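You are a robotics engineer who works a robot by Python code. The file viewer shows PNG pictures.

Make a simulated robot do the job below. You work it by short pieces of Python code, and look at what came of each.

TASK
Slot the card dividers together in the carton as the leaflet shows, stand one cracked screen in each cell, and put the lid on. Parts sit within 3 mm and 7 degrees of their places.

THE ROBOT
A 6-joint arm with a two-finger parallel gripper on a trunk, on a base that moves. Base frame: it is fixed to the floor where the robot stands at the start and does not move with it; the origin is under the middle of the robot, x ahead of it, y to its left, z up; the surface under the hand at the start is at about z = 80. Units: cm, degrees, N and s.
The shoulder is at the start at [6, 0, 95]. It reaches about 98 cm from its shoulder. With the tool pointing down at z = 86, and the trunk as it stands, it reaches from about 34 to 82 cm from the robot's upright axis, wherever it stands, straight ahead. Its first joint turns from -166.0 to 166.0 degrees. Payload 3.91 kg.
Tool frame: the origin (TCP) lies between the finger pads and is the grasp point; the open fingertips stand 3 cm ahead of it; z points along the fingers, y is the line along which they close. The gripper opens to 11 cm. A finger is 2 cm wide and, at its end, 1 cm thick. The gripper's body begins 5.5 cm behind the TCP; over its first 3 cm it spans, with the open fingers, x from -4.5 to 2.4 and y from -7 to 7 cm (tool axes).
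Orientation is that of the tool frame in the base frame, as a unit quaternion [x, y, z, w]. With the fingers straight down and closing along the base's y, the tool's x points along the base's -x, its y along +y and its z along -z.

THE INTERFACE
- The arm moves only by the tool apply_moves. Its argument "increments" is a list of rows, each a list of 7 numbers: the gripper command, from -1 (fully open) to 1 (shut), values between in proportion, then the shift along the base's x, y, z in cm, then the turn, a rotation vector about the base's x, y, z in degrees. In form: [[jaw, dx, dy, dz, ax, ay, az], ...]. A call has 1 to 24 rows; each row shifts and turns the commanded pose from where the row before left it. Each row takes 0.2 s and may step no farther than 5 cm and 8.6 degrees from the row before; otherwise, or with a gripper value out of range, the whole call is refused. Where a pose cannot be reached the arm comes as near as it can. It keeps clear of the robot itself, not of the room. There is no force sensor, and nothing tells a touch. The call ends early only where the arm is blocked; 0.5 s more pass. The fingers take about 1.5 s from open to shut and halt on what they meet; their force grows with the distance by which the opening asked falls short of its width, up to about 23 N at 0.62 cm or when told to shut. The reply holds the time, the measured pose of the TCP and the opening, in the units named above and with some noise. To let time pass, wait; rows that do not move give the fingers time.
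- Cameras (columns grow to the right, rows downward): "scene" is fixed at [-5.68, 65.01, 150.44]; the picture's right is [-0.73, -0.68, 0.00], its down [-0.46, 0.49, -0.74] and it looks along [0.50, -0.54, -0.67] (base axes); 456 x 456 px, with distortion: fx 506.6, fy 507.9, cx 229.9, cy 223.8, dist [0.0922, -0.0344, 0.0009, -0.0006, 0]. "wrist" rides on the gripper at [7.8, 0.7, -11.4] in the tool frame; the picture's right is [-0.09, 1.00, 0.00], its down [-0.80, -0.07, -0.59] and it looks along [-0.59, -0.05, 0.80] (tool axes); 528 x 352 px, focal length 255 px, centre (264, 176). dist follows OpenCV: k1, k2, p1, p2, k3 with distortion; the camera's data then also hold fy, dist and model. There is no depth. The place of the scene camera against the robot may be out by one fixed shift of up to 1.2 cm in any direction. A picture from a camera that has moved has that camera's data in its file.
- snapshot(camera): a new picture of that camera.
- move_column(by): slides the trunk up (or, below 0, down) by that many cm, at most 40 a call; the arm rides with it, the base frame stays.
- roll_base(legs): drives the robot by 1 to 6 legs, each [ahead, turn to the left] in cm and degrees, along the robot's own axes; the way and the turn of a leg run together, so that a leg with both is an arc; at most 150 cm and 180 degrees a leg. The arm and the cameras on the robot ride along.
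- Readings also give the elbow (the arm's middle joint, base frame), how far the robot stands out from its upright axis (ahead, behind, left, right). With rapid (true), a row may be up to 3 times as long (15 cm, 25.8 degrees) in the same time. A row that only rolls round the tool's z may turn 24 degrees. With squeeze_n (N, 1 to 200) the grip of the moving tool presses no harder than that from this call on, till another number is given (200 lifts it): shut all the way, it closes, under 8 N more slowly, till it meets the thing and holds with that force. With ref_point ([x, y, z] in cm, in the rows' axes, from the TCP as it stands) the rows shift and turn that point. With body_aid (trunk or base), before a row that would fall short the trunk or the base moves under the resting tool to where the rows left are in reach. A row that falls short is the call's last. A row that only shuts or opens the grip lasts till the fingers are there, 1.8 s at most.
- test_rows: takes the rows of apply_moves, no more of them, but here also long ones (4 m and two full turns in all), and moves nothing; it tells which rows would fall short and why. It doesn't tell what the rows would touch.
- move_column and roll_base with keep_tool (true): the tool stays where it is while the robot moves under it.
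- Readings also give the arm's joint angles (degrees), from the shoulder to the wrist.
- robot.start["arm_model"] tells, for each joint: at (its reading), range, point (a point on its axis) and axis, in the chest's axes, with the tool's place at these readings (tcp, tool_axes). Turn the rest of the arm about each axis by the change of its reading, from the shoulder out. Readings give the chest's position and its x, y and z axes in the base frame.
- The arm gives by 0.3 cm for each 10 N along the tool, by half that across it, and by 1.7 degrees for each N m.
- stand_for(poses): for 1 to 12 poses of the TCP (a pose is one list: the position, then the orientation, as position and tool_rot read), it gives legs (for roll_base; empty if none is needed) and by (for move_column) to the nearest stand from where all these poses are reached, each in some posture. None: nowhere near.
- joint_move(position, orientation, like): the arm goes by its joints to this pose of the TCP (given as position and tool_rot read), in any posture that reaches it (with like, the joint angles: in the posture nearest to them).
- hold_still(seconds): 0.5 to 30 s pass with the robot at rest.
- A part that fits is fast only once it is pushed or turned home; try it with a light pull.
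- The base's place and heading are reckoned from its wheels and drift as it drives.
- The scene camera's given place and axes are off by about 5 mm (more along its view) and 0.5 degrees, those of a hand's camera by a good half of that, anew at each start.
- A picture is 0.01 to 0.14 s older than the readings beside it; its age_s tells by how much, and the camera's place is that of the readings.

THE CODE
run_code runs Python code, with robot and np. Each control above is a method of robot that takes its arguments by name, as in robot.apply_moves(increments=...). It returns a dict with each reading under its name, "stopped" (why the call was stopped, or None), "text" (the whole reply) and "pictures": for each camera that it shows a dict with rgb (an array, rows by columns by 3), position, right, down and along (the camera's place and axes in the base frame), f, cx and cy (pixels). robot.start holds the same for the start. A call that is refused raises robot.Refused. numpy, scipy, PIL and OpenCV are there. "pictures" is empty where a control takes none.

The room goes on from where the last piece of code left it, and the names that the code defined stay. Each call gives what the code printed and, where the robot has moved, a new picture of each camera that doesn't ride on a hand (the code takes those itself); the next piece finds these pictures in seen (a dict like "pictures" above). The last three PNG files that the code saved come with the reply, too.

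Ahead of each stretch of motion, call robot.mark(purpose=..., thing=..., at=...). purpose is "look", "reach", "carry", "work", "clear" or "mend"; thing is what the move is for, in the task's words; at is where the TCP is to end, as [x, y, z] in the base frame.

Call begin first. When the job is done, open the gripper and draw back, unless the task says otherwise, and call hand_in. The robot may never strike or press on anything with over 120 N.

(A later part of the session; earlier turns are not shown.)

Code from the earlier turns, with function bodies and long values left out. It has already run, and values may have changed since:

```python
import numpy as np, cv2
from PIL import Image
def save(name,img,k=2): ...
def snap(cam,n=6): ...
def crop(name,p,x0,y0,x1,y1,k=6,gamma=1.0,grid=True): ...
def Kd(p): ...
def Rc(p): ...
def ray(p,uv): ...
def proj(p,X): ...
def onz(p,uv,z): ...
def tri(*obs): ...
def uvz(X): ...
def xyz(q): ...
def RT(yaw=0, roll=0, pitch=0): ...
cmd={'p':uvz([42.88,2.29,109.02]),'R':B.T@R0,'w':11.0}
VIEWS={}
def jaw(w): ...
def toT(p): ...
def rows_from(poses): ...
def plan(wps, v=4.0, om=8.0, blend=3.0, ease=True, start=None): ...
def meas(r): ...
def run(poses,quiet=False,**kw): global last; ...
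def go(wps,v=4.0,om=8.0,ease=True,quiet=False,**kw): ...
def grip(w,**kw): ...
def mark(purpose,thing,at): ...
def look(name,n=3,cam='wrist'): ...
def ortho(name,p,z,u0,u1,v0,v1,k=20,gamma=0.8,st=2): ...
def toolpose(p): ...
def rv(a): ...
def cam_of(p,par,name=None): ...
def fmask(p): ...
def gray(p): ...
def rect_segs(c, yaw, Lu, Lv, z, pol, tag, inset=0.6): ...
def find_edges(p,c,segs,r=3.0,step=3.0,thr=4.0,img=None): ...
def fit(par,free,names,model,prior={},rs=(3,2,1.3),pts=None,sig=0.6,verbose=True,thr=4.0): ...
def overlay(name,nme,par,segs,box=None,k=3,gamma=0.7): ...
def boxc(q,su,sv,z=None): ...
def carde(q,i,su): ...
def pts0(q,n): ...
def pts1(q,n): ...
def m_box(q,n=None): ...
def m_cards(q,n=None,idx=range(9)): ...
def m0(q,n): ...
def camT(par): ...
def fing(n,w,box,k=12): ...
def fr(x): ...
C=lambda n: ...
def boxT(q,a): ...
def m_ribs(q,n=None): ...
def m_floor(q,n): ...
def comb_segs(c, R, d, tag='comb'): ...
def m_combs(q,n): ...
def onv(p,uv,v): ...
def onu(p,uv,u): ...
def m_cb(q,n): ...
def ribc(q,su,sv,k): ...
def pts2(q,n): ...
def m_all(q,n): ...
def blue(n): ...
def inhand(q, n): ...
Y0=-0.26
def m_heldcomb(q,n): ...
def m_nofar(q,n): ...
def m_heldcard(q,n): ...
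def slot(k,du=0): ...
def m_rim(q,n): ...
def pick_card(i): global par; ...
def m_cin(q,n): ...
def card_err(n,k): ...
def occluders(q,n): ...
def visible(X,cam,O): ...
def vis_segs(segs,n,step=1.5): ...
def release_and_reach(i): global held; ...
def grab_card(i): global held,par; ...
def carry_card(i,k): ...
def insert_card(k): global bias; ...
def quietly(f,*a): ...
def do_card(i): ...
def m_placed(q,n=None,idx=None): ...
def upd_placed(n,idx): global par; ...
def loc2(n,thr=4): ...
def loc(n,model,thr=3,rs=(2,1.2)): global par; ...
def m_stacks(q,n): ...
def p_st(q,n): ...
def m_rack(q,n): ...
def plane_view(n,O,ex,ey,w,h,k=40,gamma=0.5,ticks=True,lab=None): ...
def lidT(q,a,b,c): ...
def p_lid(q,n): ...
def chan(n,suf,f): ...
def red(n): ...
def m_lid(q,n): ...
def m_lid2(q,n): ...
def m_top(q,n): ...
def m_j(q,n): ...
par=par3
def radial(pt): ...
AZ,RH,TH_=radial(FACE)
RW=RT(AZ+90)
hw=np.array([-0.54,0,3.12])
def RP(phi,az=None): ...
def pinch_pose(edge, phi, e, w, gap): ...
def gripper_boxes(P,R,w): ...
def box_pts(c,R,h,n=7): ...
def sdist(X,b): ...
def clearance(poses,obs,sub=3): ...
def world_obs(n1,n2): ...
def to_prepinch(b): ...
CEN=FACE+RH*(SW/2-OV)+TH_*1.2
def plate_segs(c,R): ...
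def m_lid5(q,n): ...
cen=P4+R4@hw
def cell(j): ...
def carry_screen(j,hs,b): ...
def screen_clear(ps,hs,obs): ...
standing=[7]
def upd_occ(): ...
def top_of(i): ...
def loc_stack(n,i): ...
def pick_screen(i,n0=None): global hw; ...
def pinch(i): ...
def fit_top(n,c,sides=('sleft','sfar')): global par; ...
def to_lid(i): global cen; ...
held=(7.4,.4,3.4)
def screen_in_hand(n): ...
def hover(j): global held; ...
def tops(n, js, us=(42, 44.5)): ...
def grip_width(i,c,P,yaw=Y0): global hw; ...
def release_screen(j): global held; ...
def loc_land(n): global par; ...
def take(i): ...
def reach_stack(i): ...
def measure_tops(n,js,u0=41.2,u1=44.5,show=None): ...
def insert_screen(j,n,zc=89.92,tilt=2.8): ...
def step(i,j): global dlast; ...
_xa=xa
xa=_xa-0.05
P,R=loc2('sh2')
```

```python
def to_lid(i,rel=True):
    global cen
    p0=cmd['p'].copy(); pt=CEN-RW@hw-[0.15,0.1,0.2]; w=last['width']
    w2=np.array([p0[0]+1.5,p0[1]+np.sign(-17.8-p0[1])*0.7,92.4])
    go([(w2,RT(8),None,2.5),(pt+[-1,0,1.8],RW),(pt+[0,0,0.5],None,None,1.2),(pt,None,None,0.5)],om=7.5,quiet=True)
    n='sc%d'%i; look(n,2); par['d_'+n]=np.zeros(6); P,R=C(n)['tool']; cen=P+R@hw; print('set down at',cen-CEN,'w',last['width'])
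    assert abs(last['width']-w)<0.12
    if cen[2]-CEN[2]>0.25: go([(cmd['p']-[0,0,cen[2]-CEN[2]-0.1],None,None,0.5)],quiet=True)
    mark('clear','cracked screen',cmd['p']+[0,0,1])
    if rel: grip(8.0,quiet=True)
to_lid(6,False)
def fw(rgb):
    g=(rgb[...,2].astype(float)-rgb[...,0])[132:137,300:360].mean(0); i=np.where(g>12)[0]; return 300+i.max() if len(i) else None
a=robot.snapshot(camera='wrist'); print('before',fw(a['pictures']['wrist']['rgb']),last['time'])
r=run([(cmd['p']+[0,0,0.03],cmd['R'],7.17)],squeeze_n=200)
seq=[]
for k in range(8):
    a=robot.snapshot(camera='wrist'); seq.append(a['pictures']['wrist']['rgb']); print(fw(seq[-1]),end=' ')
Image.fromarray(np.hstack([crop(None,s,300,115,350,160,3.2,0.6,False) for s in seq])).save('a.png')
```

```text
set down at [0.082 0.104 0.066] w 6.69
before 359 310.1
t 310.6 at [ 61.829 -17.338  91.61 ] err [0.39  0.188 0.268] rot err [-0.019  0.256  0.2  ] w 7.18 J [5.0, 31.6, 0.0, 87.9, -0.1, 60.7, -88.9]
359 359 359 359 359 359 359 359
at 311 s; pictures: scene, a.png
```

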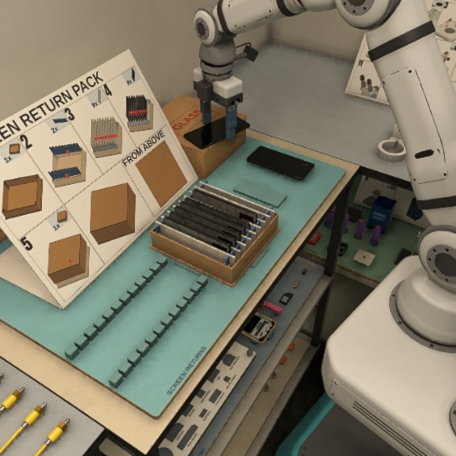

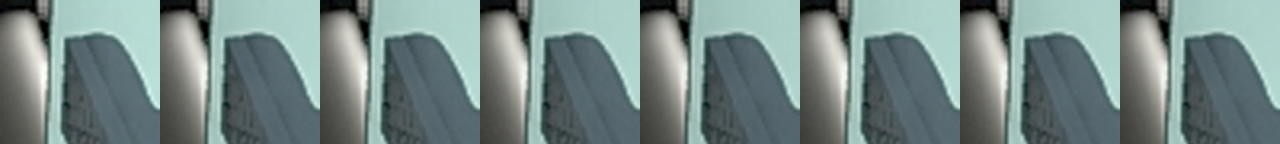

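```python
look('sc6b',2); par['d_sc6b']=np.zeros(6)
for n in('a4','sc6','sc6b'):
    c=C(n); print(n,C(n)['tool'][0],'lid near top edge u',[round(float(onz(c,a,88.48)[0]),2) for a in []])
Image.fromarray(np.hstack([ortho(None,C(n),88.48,55,68,-28,-16,40,0.6,1) for n in('a4','sc6','sc6b')])).save('a.png')
```

```text
a4 [ 61.487 -17.759  91.521] lid near top edge u []
sc6 [ 61.685 -17.321  91.578] lid near top edge u []
sc6b [ 61.805 -17.352  91.638] lid near top edge u []
at 311 s; pictures: a.png
```

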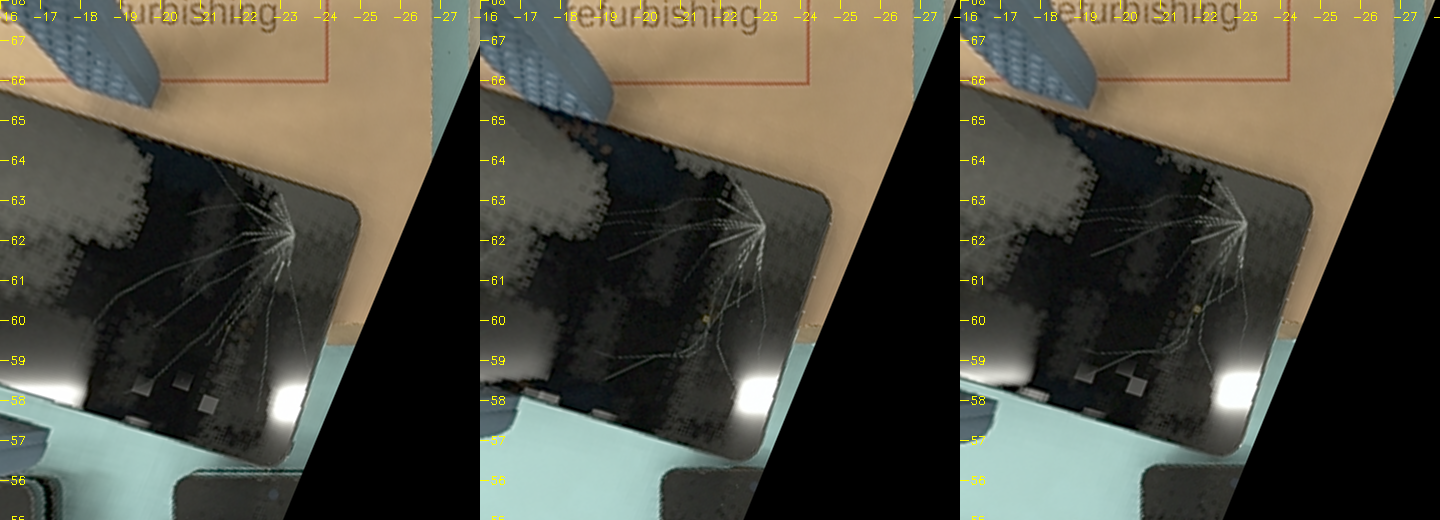

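```python
cen=cen+RH*0.05
quietly(pinch,6); n=hover(1); P,R=C(n)['tool']; print(P); screen_in_hand(n)
Image.fromarray(plane_view(n,[38.5,7.6,88.25],[1,0,0],[0,-1,0],12,8.5,80,0.6)).save('a.png')
```

```text
J [5.7, 21.1, 0.0, 143.3, 0.5, -57.1, -90.2]
edge match 0.94998443 -4 0
w 0.58
{'se1': (521, 0.3)}
se1 true-cmd [0.166 0.286 0.198] [ 0.157 -0.154  0.076] delta [-0.002  0.198 -0.12  -0.021 -0.002 -0.067]
[46.486  1.518 96.068]
se1 bottom y 0.039 spread 0.009 corner row 37.9 end x 5.949
at 322 s; pictures: scene, a.png
```

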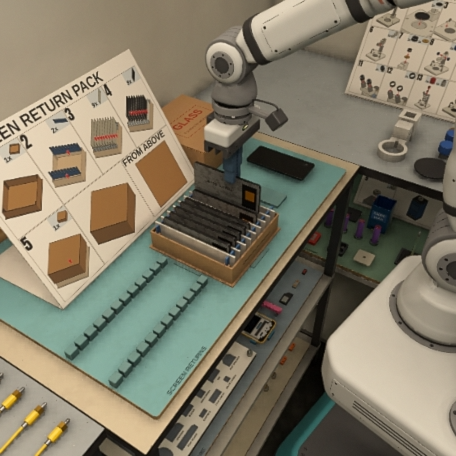

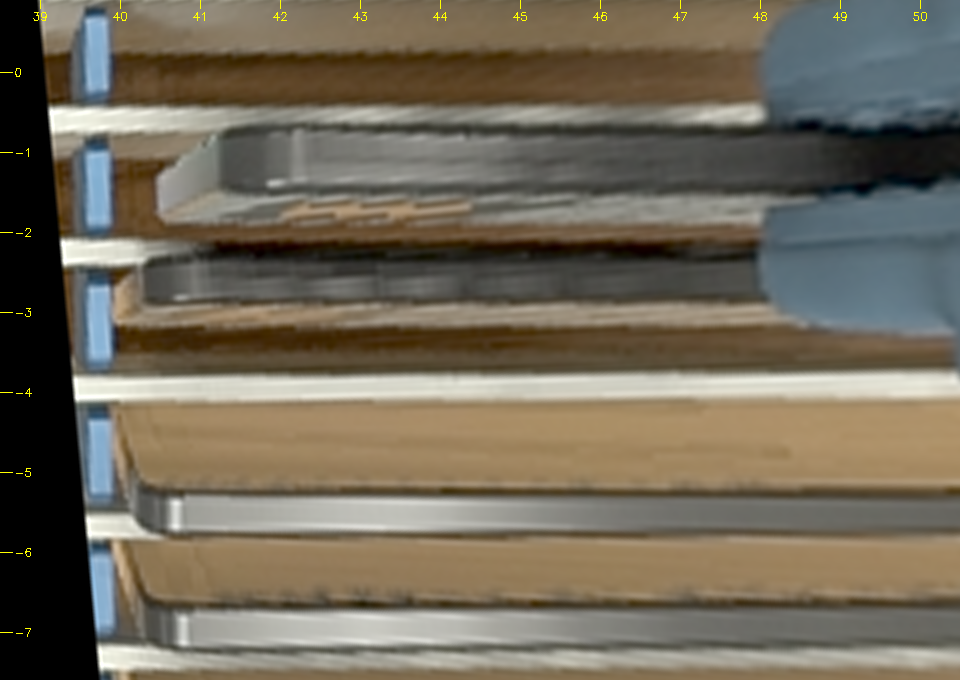

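```python
mark('mend','cracked screen',cmd['p']+[0,0.87,0]); p0=cmd['p'].copy()
go([(p0+[0,0.4,0],None,None,0.4),(p0+[0,0.92,0],None,None,0.15)],quiet=True)
look('n1',2)
mark('carry','cracked screen',[46.3,1.0,90.0])
go([(p0+[0,-0.1,0],None,None,0.5)],quiet=True)
known=[0,1,3,5,6,7,8]
look('se1',2); P,R=loc2('se1'); print(P)
Image.fromarray(plane_view('se1',[38.5,7.6,88.25],[1,0,0],[0,-1,0],12,8.5,80,0.6)).save('a.png')
overlay('b.png','se1',par,loc2.segs,(150,0,528,240),3.4,0.6)
```

```text
{'se1': (446, 0.27)}
se1 true-cmd [0.173 0.284 0.098] [ 0.213 -0.092  0.114] delta [-0.003  0.121  0.    -0.002 -0.001 -0.04 ]
[46.493  1.416 95.968]
at 324 s; pictures: scene, a.png, b.png
```

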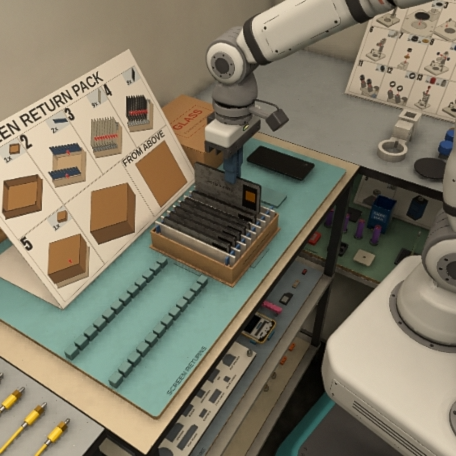

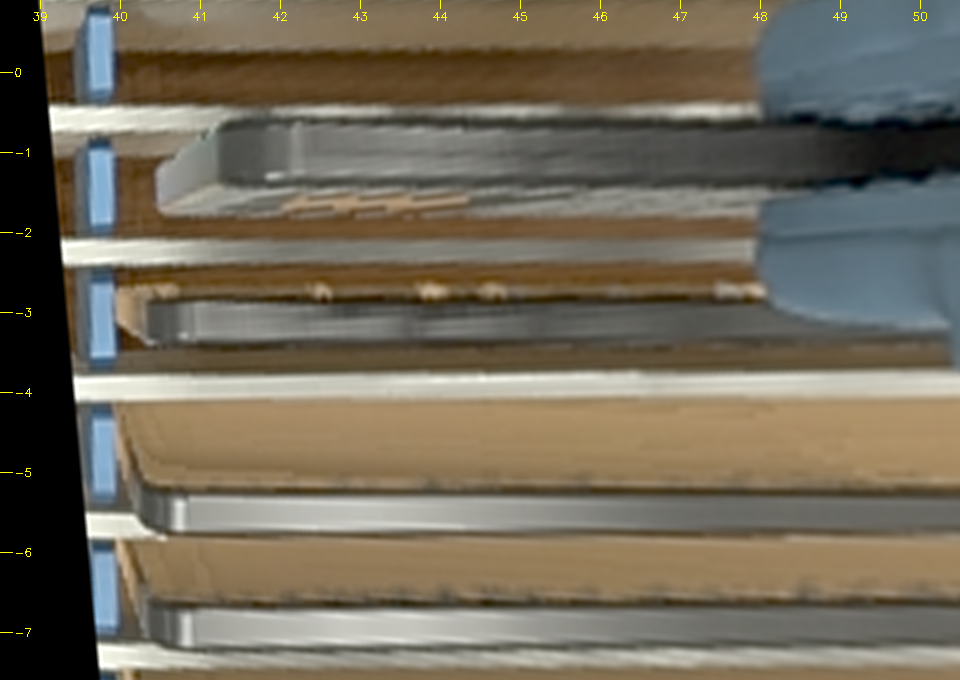

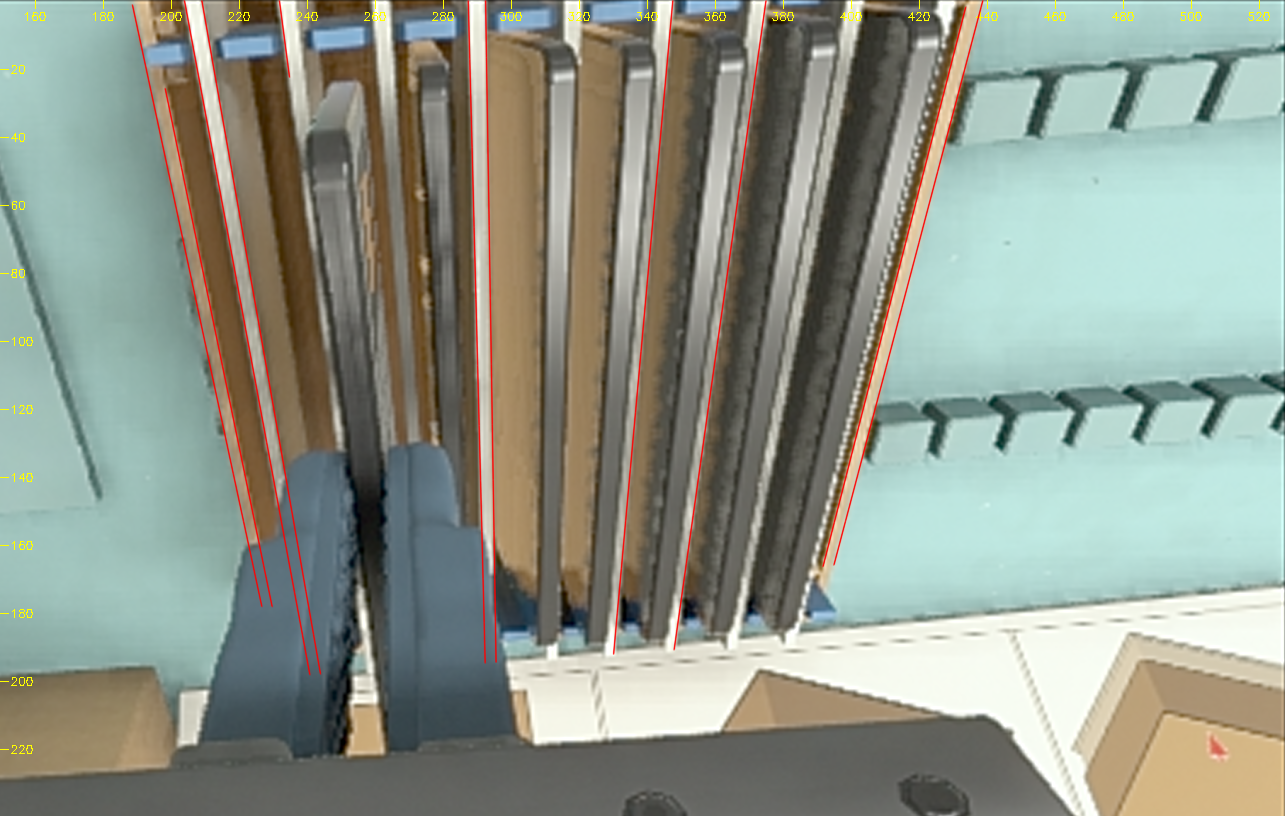

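```python
def release_screen(j):
    global held
    mark('clear','cracked screen',cmd['p']+[0,0,3]); grip(0.95,quiet=True,squeeze_n=200); held=None; standing.append(j); upd_occ(); print('released, w',last['width'])
quietly(insert_screen,1,'se1',89.92,2.3)
release_screen(1); look('sr1',2); loc2('sr1')
Image.fromarray(np.vstack([plane_view(n,[38.5,6.6,88.25],[1,0,0],[0,-1,0],12,7,80,0.6) for n in('sg1','sr1')])).save('a.png')
```

```text
se1 bottom y 0.039 spread 0.01 corner row 37.9 end x 5.949
bottom [47.651  1.447 87.469] needs [-0.152 -0.089]
bottom [47.454  1.416 83.554] needs [ 0.046 -0.058] TCP [46.303  1.106 92.048]
seated: bottom [47.67   1.378 81.738] needs [-0.171 -0.019] TCP [46.513  1.071 90.231]
released, w 0.97
{'sr1': (343, 0.27)}
sr1 true-cmd [0.259 0.34  0.314] [ 0.057 -0.096 -0.231] delta [-0.003  0.146  0.028 -0.033 -0.006 -0.141]
at 328 s; pictures: scene, a.png
```

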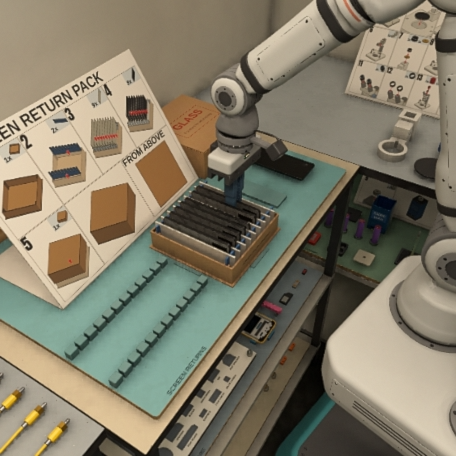

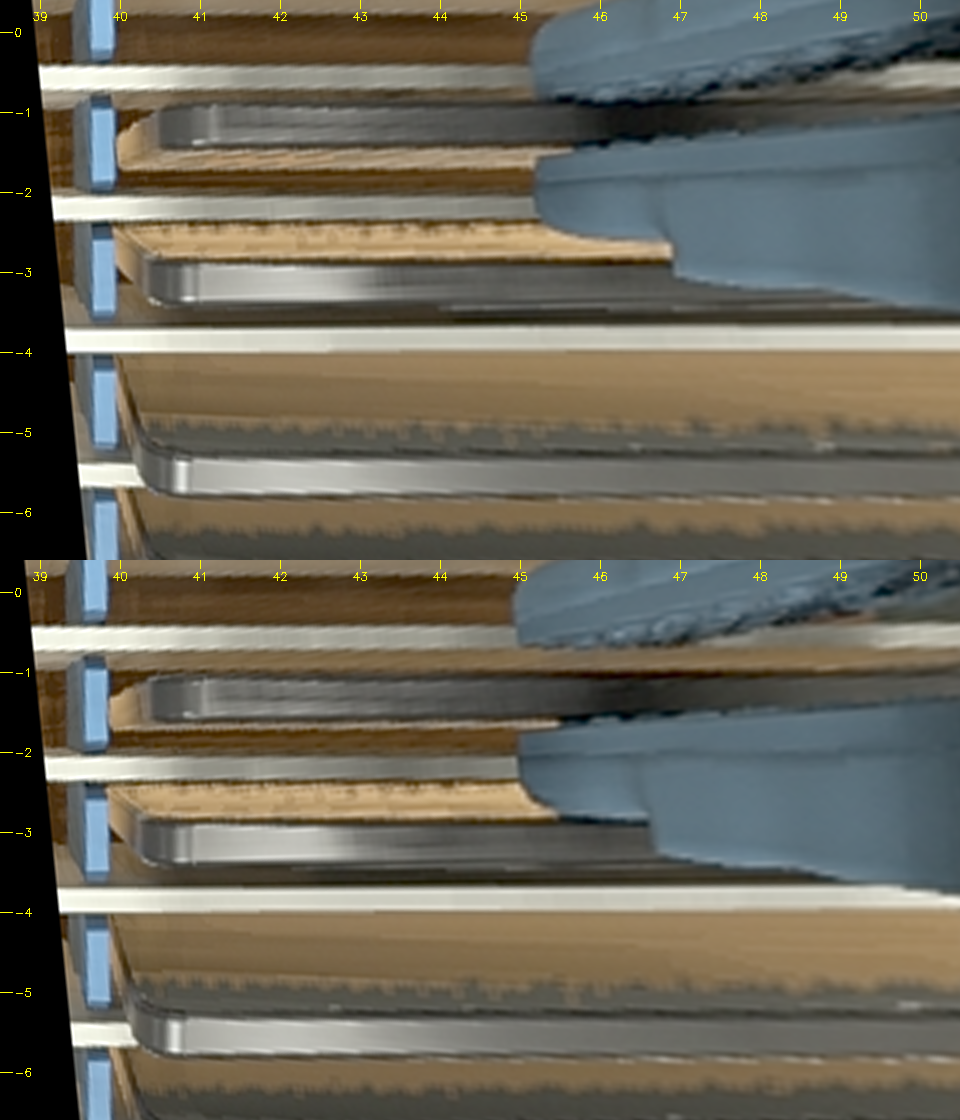

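```python
def loc2(n,thr=4):
    par['d_'+n]=np.zeros(6)
    c=par['cin'][0]; teeth=[a for a in comb_segs(np.array([c[0],c[1],86.9]),rv([0,0,c[2]]),par['combd']) if a[0]=='combside']
    segs=vis_segs([s for s in m_box(par) if not s[0].endswith('far')]+m_placed(par,idx=known),n)+[a for a in teeth if abs(a[1][1]-C(n)['position'][1])<6]
    loc2.segs=segs
    return loc(n,lambda q,_:segs,thr=thr,rs=(3.5,2,1.2))
print(loc2('sr1')[0])
def step(i,j):
    to_lid(i,False); grip(7.6,quiet=True,squeeze_n=200); pinch(i); n=hover(j); insert_screen(j,n,89.92,2.3)
reach_stack(7); quietly(take,7); quietly(step,7,0)
Image.fromarray(np.vstack([plane_view(n,[38.5,6.6,88.25],[1,0,0],[0,-1,0],12,8.5,70,0.6) for n in('se0','sg0')])).save('a.png')
```

```text
{'sr1': (396, 0.28)}
sr1 true-cmd [0.269 0.343 0.316] [ 0.055 -0.097 -0.196] delta [ 0.008  0.148  0.03  -0.035 -0.006 -0.106]
[46.437  1.078 89.985]
   sa7 delta [0.    0.06  0.062 0.    0.001 0.033] 91
   sb7 delta [0.    0.083 0.111 0.    0.    0.056] 81
grip at [ 0.035 -0.025  0.002]
w 6.71
hw [-0.165  0.     3.012]
w 6.7
set down at [0.19  0.175 0.   ] w 6.7
J [5.8, 20.9, 0.0, 143.3, 0.4, -56.9, -90.3]
edge match 0.96063155 -3 -5
w 0.58
se0 bottom y 0.039 spread 0.009 corner row 37.3 end x 5.974
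bottom [47.718 -0.235 87.68 ] needs [-0.225 -0.199]
bottom [47.486 -0.364 83.388] needs [ 0.008 -0.07 ] TCP [46.303 -0.685 91.873]
seated: bottom [47.523 -0.41  81.715] needs [-0.029 -0.024] TCP [46.359 -0.723 90.203]
at 353 s; pictures: scene, a.png
```

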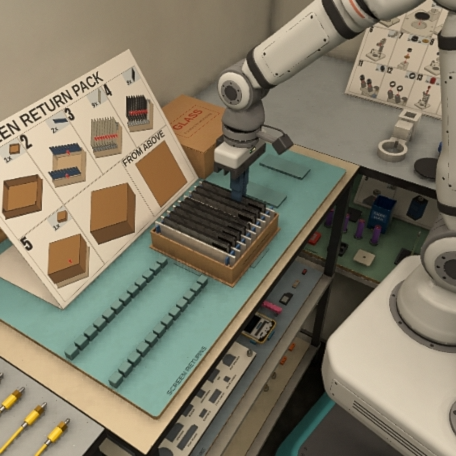

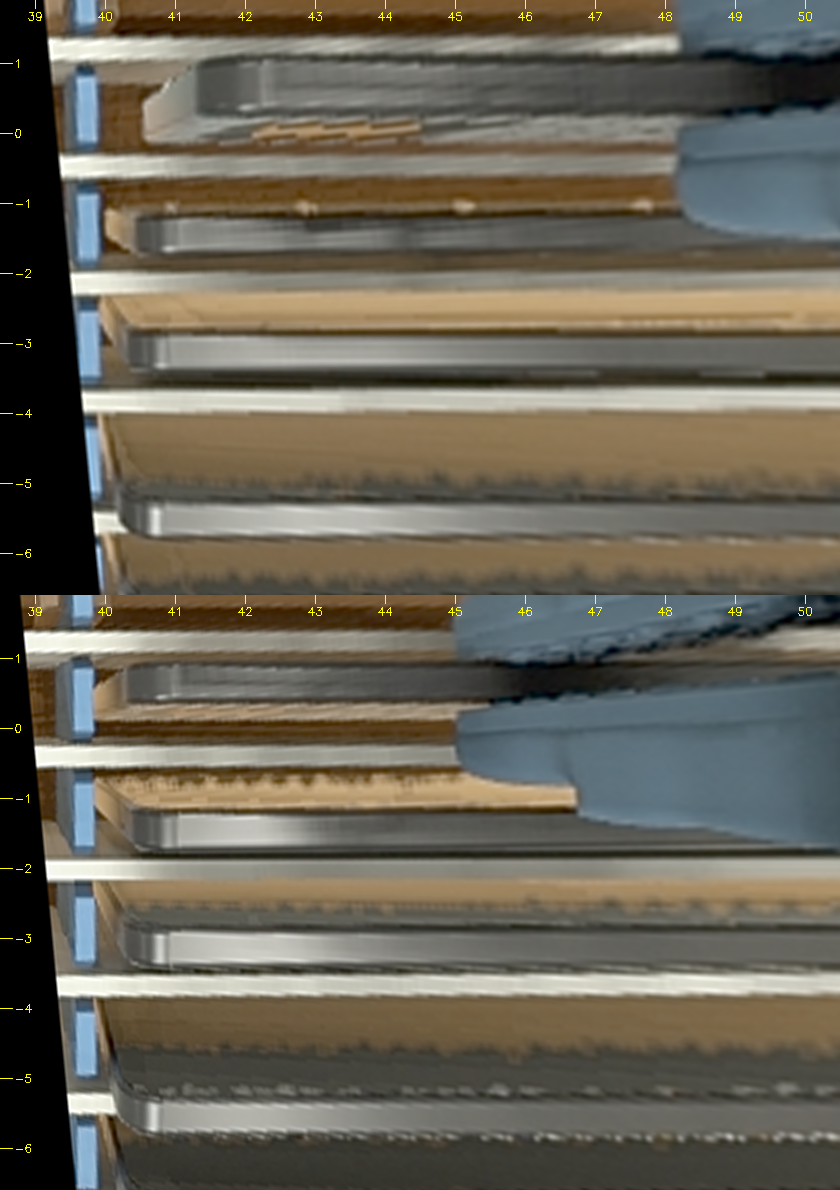

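```python
import inspect
release_screen(0)
p0=cmd['p'].copy()
go([(p0+[0,-0.06,2.3],cmd['R'],cmd['w'],0.9)],quiet=True)
look('r0'); loc2('r0')
print(C('r0')['tool'][0], cmd['p'])
```

```text
released, w 0.95
{'r0': (318, 0.26)}
r0 true-cmd [0.151 0.421 0.382] [ 0.222 -0.271 -0.23 ] delta [-0.033  0.096 -0.032 -0.02   0.001 -0.041]
[46.24  -0.701 92.322] [46.088 -1.122 91.94 ]
at 355 s; pictures: scene
```

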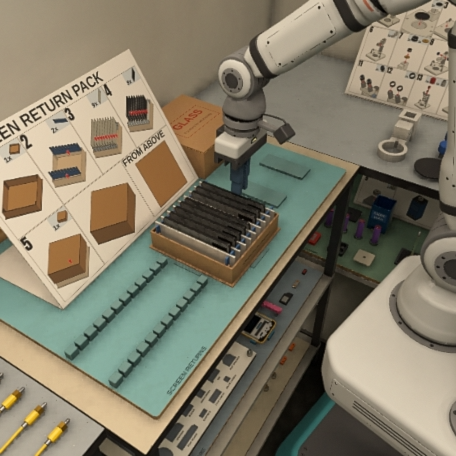

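```python
print(measure_tops('r0',range(8)))
im=plane_view('r0',[38.5,13.5,88.25],[1,0,0],[0,-1,0],12,16,60,0.6)
print(type(im))
try:
    im.save('a.png')
except Exception as e: print(e)
from PIL import Image
Image.fromarray(np.clip(VIEWS['r0']['rgb'],0,255).astype(np.uint8)).resize((1056,704),Image.LANCZOS).save('b.png')
print([round(cell(j)[1],2) for j in range(8)])
```

```text
{0: 0.06, 1: 0.16, 2: 0.02, 3: 0.6, 4: 0.28, 5: 0.18, 6: 0.04, 7: 0.7}
<class 'numpy.ndarray'>
'numpy.ndarray' object has no attribute 'save'
[np.float64(-0.43), np.float64(1.36), np.float64(3.15), np.float64(4.94), np.float64(6.73), np.float64(8.53), np.float64(10.32), np.float64(12.11)]
at 355 s; pictures: b.png
```

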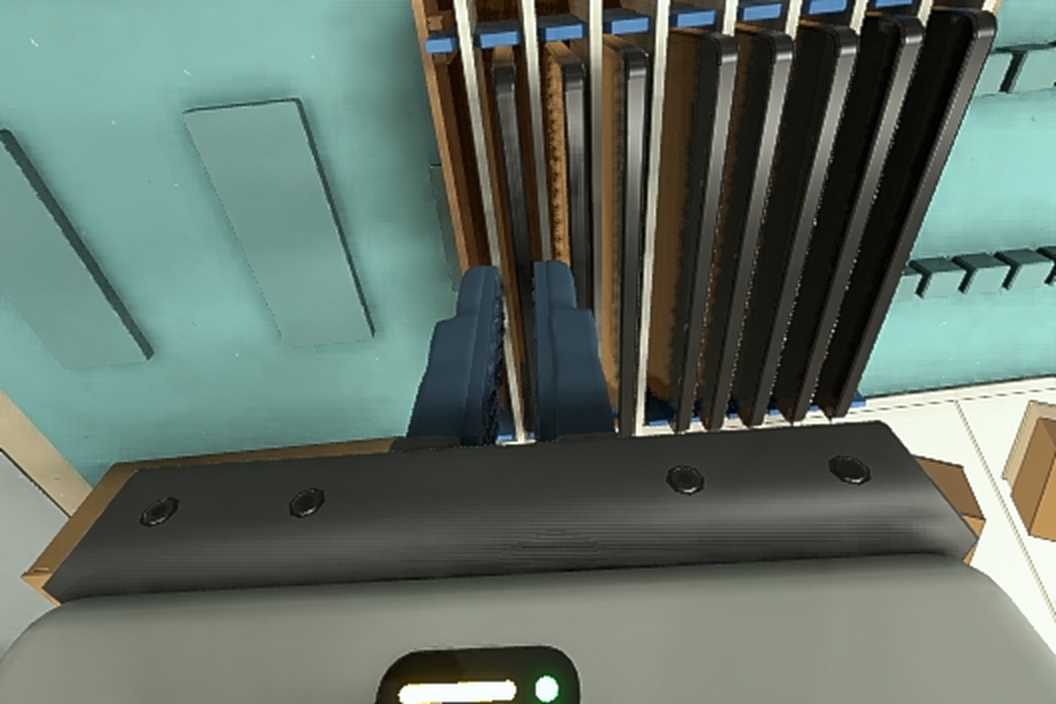

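```python
mark('mend','cracked screen',[46.85,5.35,91.45])
go([([46.6,2.5,91.9],RT(Y0),0.0,2.5),([46.85,5.35,91.45],RT(Y0),0.0,1.5)])
look('h3'); loc2('h3')
print(C('h3')['tool'][0], measure_tops('h3',range(8)))
def save(a,fn): Image.fromarray(np.clip(a,0,255).astype(np.uint8)).save(fn)
save(plane_view('h3',[38.5,13.5,88.25],[1,0,0],[0,-1,0],12,16,60,0.6),'a.png')
```

```text
t 356.4 at [47.142  5.609 91.75 ] err [0.292 0.259 0.3  ] rot err [ 0.217 -0.137  0.057] w 0.01 J [-20.5, 10.9, 0.0, 119.8, 0.2, 49.2, 9.5]
{'h3': (564, 0.3)}
h3 true-cmd [0.238 0.435 0.299] [ 0.212 -0.184 -0.068] delta [-0.009  0.121 -0.11  -0.008 -0.021 -0.117]
[47.088  5.785 91.749] {0: 0.02, 1: 0.06, 2: -0.08, 3: 0.58, 4: 0.22, 5: 0.14, 6: -0.02, 7: 0.06}
at 356 s; pictures: scene, a.png
```

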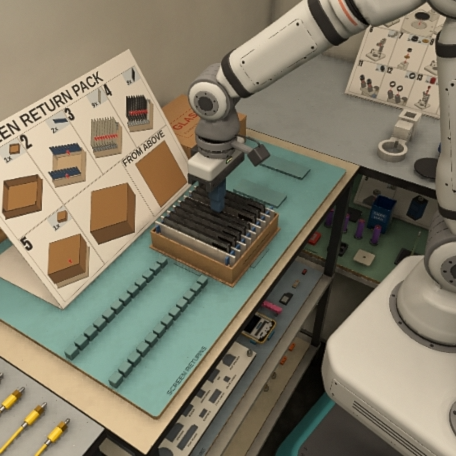

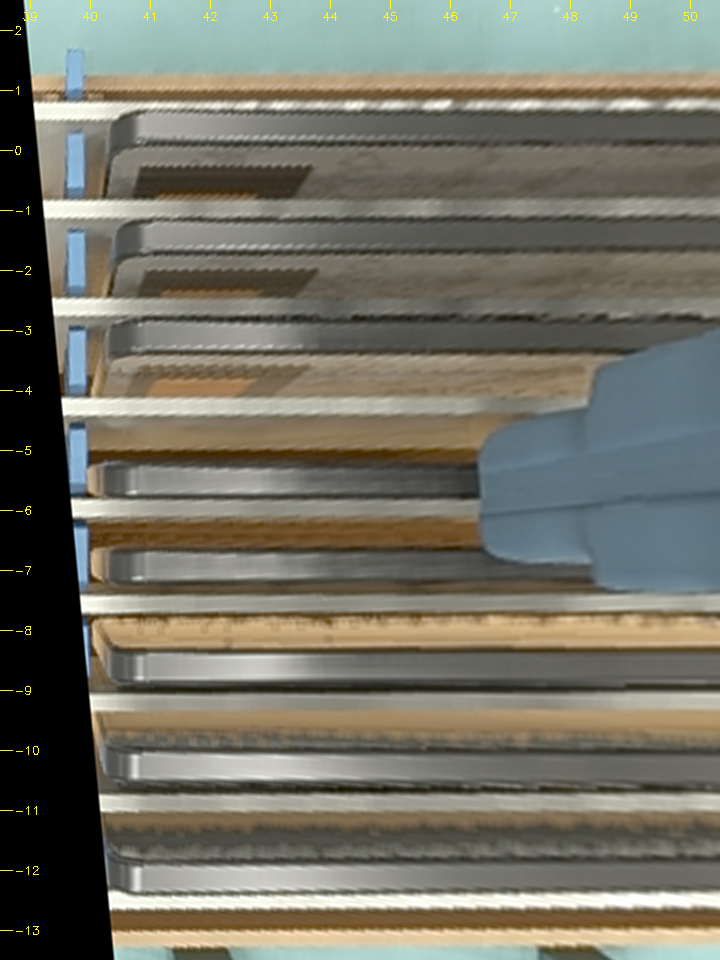

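```python
go([([46.85,4.9,91.1],RT(Y0),0.0,0.6),([46.85,4.9,90.8],RT(Y0),0.0,0.4)])
look('h3b'); loc2('h3b')
print(C('h3b')['tool'][0], measure_tops('h3b',range(8)))
```

```text
t 357.5 at [47.159  5.229 91.   ] err [0.309 0.329 0.2  ] rot err [ 0.217 -0.137  0.057] w 0.01 J [-19.8, 11.3, 0.0, 120.6, 0.3, 47.9, 8.8]
{'h3b': (496, 0.33)}
h3b true-cmd [0.149 0.434 0.232] [ 0.196 -0.17  -0.078] delta [-0.116  0.122 -0.011  0.014 -0.016 -0.144]
[46.999  5.334 91.032] {0: 0.02, 1: 0.08, 2: -0.08, 3: 0.64, 4: 0.24, 5: 0.14, 6: -0.02, 7: 0.1}
at 358 s; pictures: scene
```

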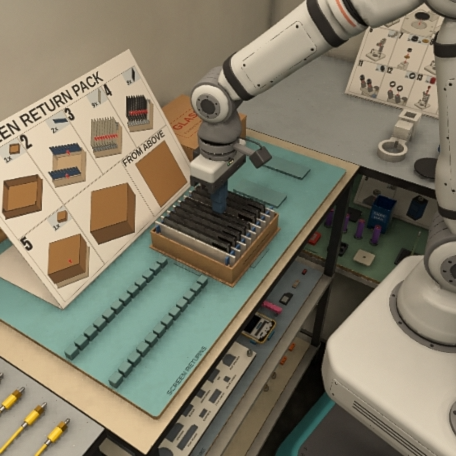

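```python
mark('mend','cracked screen',[46.85,4.32,90.6])
go([([46.85,4.9,90.6],RT(Y0),0.0,0.2),([46.85,4.32,90.6],RT(Y0),0.0,0.2)])
look('h3c'); loc2('h3c')
print(C('h3c')['tool'][0], measure_tops('h3c',range(8)))
save(plane_view('h3c',[38.5,13.5,88.25],[1,0,0],[0,-1,0],12,16,60,0.6),'a.png')
```

```text
t 359.0 at [47.081  4.571 91.03 ] err [0.231 0.251 0.43 ] rot err [ 0.331 -0.148  0.057] w 0.01 J [-19.0, 11.3, 0.0, 120.7, 0.3, 47.9, 7.9]
{'h3c': (495, 0.31)}
h3c true-cmd [0.194 0.446 0.423] [ 0.287 -0.219 -0.098] delta [ 0.014  0.187 -0.056  0.004 -0.012 -0.103]
[47.044  4.766 91.023] {0: 0.06, 1: 0.06, 2: -0.08, 3: 0.04, 4: 0.24, 5: 0.12, 6: -0.04, 7: 0.12}
at 359 s; pictures: scene, a.png
```

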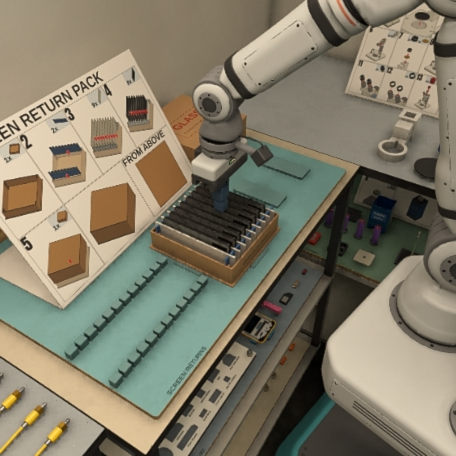

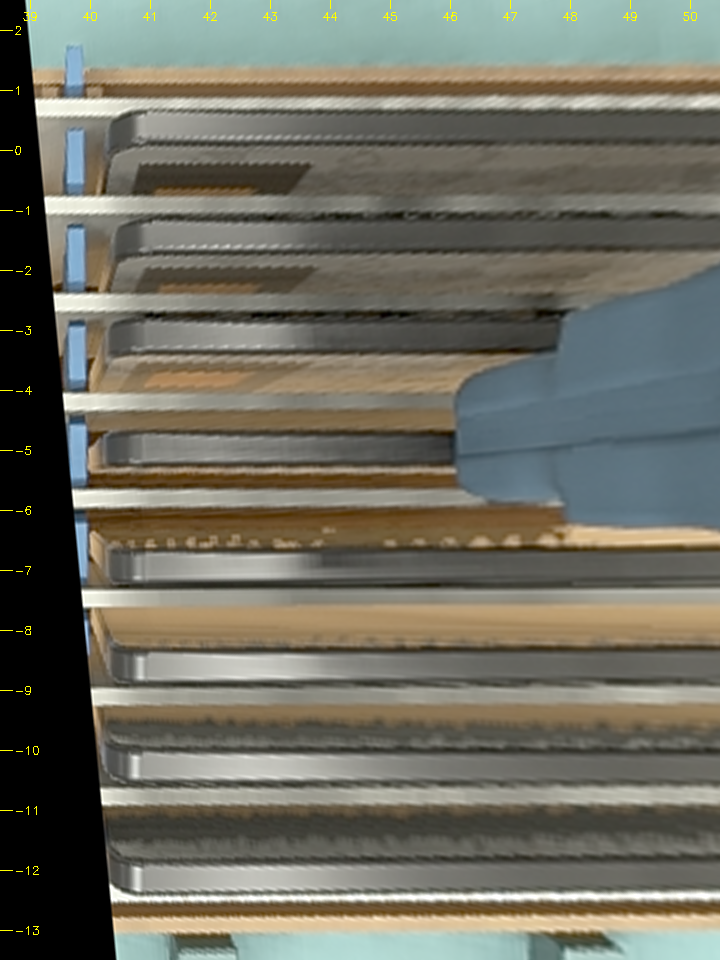

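```python
mark('clear','cracked screen',[46.85,4.32,93])
go([([46.85,4.33,91.2],RT(Y0),0.0,0.2),([46.85,4.33,93.0],RT(Y0),0.0,1.0)])
look('h3d'); loc2('h3d')
print(C('h3d')['tool'][0], measure_tops('h3d',range(8)))
save(plane_view('h3d',[38.5,13.5,88.25],[1,0,0],[0,-1,0],18,16,55,0.6),'a.png')
```

```text
t 360.8 at [47.022  4.634 93.29 ] err [0.172 0.304 0.29 ] rot err [ 0.217 -0.137  0.057] w 0.01 J [-19.0, 9.2, 0.0, 119.2, 0.3, 51.4, 7.9]
{'h3d': (512, 0.32)}
h3d true-cmd [0.142 0.384 0.285] [ 0.223 -0.202 -0.053] delta [ 0.029  0.113 -0.06   0.013  0.    -0.076]
[46.992  4.714 93.285] {0: 0.06, 1: 0.06, 2: -0.08, 3: -0.02, 4: 0.24, 5: 0.12, 6: -0.02, 7: 0.08}
at 361 s; pictures: scene, a.png
```

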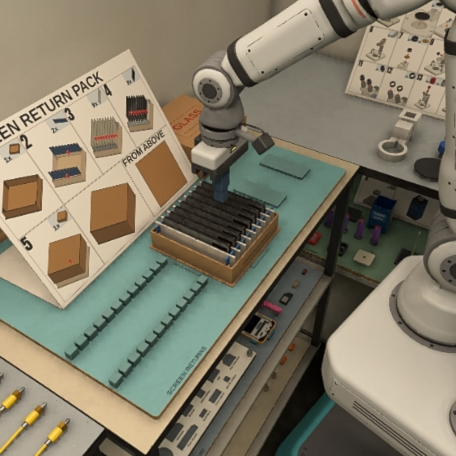

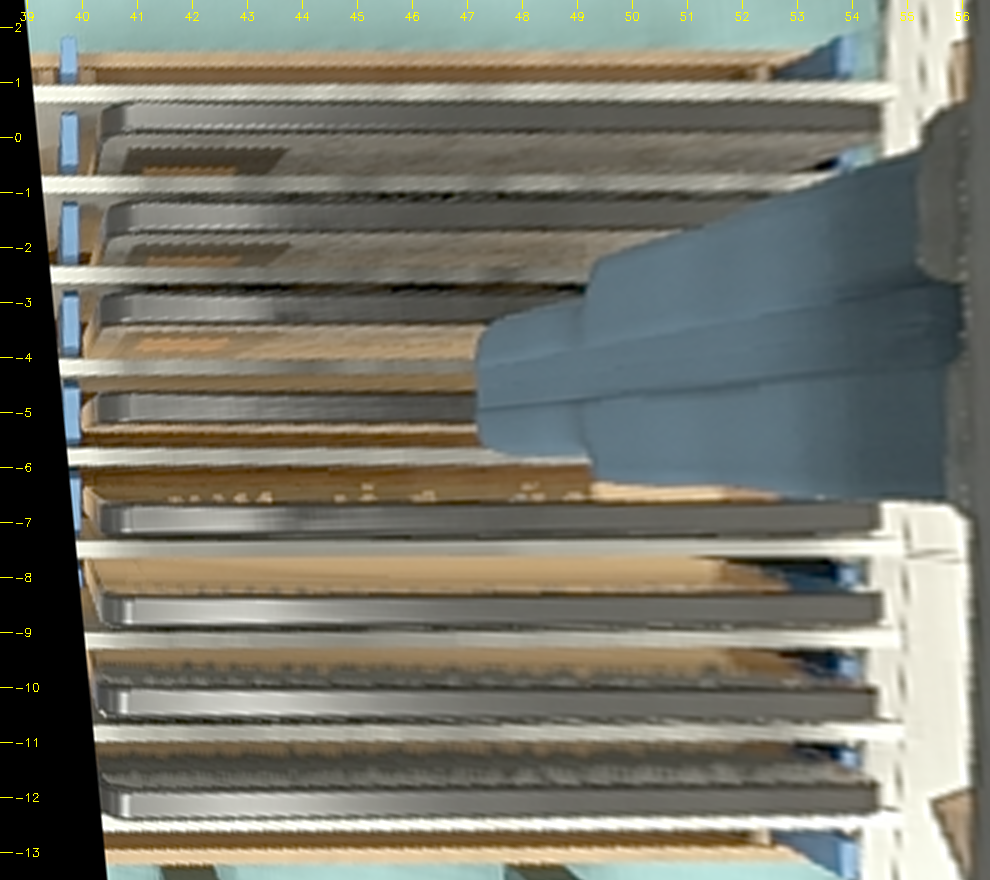

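```python
am=robot.start['arm_model']
print(am)
print({k:v for k,v in last.items() if k not in('pictures','text')})
print(last['text'])
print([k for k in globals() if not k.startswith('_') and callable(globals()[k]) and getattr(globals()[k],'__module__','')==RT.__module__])
print(list(VIEWS.keys()))
```

```text
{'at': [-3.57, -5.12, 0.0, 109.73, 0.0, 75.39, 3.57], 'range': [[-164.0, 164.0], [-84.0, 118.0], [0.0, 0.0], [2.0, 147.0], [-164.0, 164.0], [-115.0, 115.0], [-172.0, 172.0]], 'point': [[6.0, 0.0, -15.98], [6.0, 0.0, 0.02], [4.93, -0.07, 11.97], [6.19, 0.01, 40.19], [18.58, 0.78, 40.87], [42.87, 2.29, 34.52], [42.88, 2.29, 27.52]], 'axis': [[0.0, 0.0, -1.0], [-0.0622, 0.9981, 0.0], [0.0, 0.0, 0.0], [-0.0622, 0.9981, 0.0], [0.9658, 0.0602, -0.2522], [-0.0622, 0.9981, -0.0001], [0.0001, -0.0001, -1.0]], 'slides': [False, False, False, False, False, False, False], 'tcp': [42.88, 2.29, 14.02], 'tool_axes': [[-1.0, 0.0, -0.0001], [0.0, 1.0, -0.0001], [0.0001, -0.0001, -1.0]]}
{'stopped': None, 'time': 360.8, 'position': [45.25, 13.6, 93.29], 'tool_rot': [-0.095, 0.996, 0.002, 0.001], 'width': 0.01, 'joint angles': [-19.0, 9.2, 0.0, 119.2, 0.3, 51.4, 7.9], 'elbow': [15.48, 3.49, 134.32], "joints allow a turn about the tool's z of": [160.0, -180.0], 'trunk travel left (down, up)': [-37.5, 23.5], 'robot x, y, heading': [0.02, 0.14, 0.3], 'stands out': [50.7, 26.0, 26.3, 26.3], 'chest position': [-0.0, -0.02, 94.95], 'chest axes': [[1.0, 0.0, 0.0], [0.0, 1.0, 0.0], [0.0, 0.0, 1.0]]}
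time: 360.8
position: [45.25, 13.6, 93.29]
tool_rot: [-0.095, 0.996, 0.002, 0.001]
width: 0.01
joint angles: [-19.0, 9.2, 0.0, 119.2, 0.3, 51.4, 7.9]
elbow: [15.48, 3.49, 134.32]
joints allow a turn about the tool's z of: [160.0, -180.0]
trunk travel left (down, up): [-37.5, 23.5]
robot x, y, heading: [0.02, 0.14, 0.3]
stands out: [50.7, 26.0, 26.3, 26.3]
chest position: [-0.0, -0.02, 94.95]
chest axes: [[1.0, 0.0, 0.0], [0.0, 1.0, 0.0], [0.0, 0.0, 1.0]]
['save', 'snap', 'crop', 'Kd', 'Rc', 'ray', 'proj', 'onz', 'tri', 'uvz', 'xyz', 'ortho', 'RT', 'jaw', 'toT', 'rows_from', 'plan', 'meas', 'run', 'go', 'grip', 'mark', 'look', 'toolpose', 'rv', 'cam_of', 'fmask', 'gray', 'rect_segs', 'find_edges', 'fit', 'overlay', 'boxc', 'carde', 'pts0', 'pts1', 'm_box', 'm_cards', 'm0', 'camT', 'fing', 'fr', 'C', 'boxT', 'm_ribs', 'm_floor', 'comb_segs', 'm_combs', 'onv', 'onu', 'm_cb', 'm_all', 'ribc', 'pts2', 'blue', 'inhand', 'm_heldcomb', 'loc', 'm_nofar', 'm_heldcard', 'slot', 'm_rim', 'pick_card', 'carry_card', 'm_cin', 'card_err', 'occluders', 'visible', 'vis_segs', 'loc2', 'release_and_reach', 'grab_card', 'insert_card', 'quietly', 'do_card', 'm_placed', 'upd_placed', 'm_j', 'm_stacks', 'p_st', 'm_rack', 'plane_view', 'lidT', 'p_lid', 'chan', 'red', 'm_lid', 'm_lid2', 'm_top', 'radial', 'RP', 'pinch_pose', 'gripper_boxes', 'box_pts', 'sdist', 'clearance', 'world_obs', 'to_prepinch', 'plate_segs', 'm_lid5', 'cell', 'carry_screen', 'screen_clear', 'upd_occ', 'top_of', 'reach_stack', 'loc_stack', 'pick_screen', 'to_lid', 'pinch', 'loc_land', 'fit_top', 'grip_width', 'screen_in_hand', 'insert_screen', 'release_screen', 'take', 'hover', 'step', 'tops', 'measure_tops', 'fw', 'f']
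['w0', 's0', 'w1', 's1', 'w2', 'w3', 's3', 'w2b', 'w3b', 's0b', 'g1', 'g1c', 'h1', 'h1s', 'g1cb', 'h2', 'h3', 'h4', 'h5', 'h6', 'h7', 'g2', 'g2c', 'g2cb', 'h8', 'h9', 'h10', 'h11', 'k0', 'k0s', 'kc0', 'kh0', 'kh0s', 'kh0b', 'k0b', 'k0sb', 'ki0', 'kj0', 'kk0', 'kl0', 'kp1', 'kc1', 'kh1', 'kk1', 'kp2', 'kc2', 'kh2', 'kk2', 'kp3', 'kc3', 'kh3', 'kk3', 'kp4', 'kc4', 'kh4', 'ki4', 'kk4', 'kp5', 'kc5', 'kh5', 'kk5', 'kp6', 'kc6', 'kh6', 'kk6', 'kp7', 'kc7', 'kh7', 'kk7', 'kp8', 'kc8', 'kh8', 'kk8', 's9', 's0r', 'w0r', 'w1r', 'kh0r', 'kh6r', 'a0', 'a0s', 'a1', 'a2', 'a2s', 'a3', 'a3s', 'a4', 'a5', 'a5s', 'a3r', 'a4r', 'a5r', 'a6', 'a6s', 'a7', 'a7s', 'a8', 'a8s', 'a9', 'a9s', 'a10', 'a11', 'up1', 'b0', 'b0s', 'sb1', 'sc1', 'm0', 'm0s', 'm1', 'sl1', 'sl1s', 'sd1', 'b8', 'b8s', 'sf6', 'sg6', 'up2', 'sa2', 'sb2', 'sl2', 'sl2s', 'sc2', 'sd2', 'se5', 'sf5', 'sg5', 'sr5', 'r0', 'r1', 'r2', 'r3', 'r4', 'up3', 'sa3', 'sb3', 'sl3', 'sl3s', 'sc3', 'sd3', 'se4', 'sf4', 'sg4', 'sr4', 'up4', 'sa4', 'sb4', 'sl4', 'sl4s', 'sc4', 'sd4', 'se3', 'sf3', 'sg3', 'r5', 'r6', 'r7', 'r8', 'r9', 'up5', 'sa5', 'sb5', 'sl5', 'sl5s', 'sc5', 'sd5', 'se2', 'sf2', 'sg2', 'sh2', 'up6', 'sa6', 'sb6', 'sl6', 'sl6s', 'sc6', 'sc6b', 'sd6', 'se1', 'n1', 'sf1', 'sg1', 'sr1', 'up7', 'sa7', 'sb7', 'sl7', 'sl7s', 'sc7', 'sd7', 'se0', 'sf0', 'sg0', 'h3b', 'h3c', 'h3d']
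at 361 s; pictures: none, as the robot has not moved
```

```python
look('s10',5,'scene')
Image.fromarray(np.clip(VIEWS['s10']['rgb'],0,255).astype(np.uint8)).resize((1140,1140),Image.LANCZOS).save('a.png')
def sheet(names,fn,cols=2):
    ims=[np.clip(VIEWS[n]['rgb'],0,255).astype(np.uint8) for n in names]
    while len(ims)%cols: ims.append(ims[0]*0)
    Image.fromarray(np.vstack([np.hstack(ims[i:i+cols]) for i in range(0,len(ims),cols)])).save(fn)
sheet(['w0','w1','a0','a1','a2','a3','a4','a5','sl7'],'b.png',3)
for n in ['w0','w1','a0','a1','a2','a3','a4','a5','sl7']: print(n,C(n)['tool'][0],C(n)['tool'][1][:,2])
```

```text
w0 [ 42.513  -5.988 109.017] [ 0.002 -0.    -1.   ]
w1 [ 42.931   7.968 100.96 ] [-0.    -0.003 -1.   ]
a0 [ 44.868 -10.656  88.9  ] [ 0.     0.003 -1.   ]
a1 [ 44.886 -10.901  87.026] [ 0.001  0.002 -1.   ]
a2 [ 44.877 -10.861  89.122] [ 0.002  0.003 -1.   ]
a3 [ 61.614 -17.92   92.205] [-0.001  0.002 -1.   ]
a4 [ 61.487 -17.759  91.521] [-0.003  0.004 -1.   ]
a5 [ 54.704 -16.272  90.48 ] [ 0.913 -0.286 -0.29 ]
sl7 [ 47.751 -22.03   86.7  ] [ 0.002  0.004 -1.   ]
at 361 s; pictures: a.png, b.png
```

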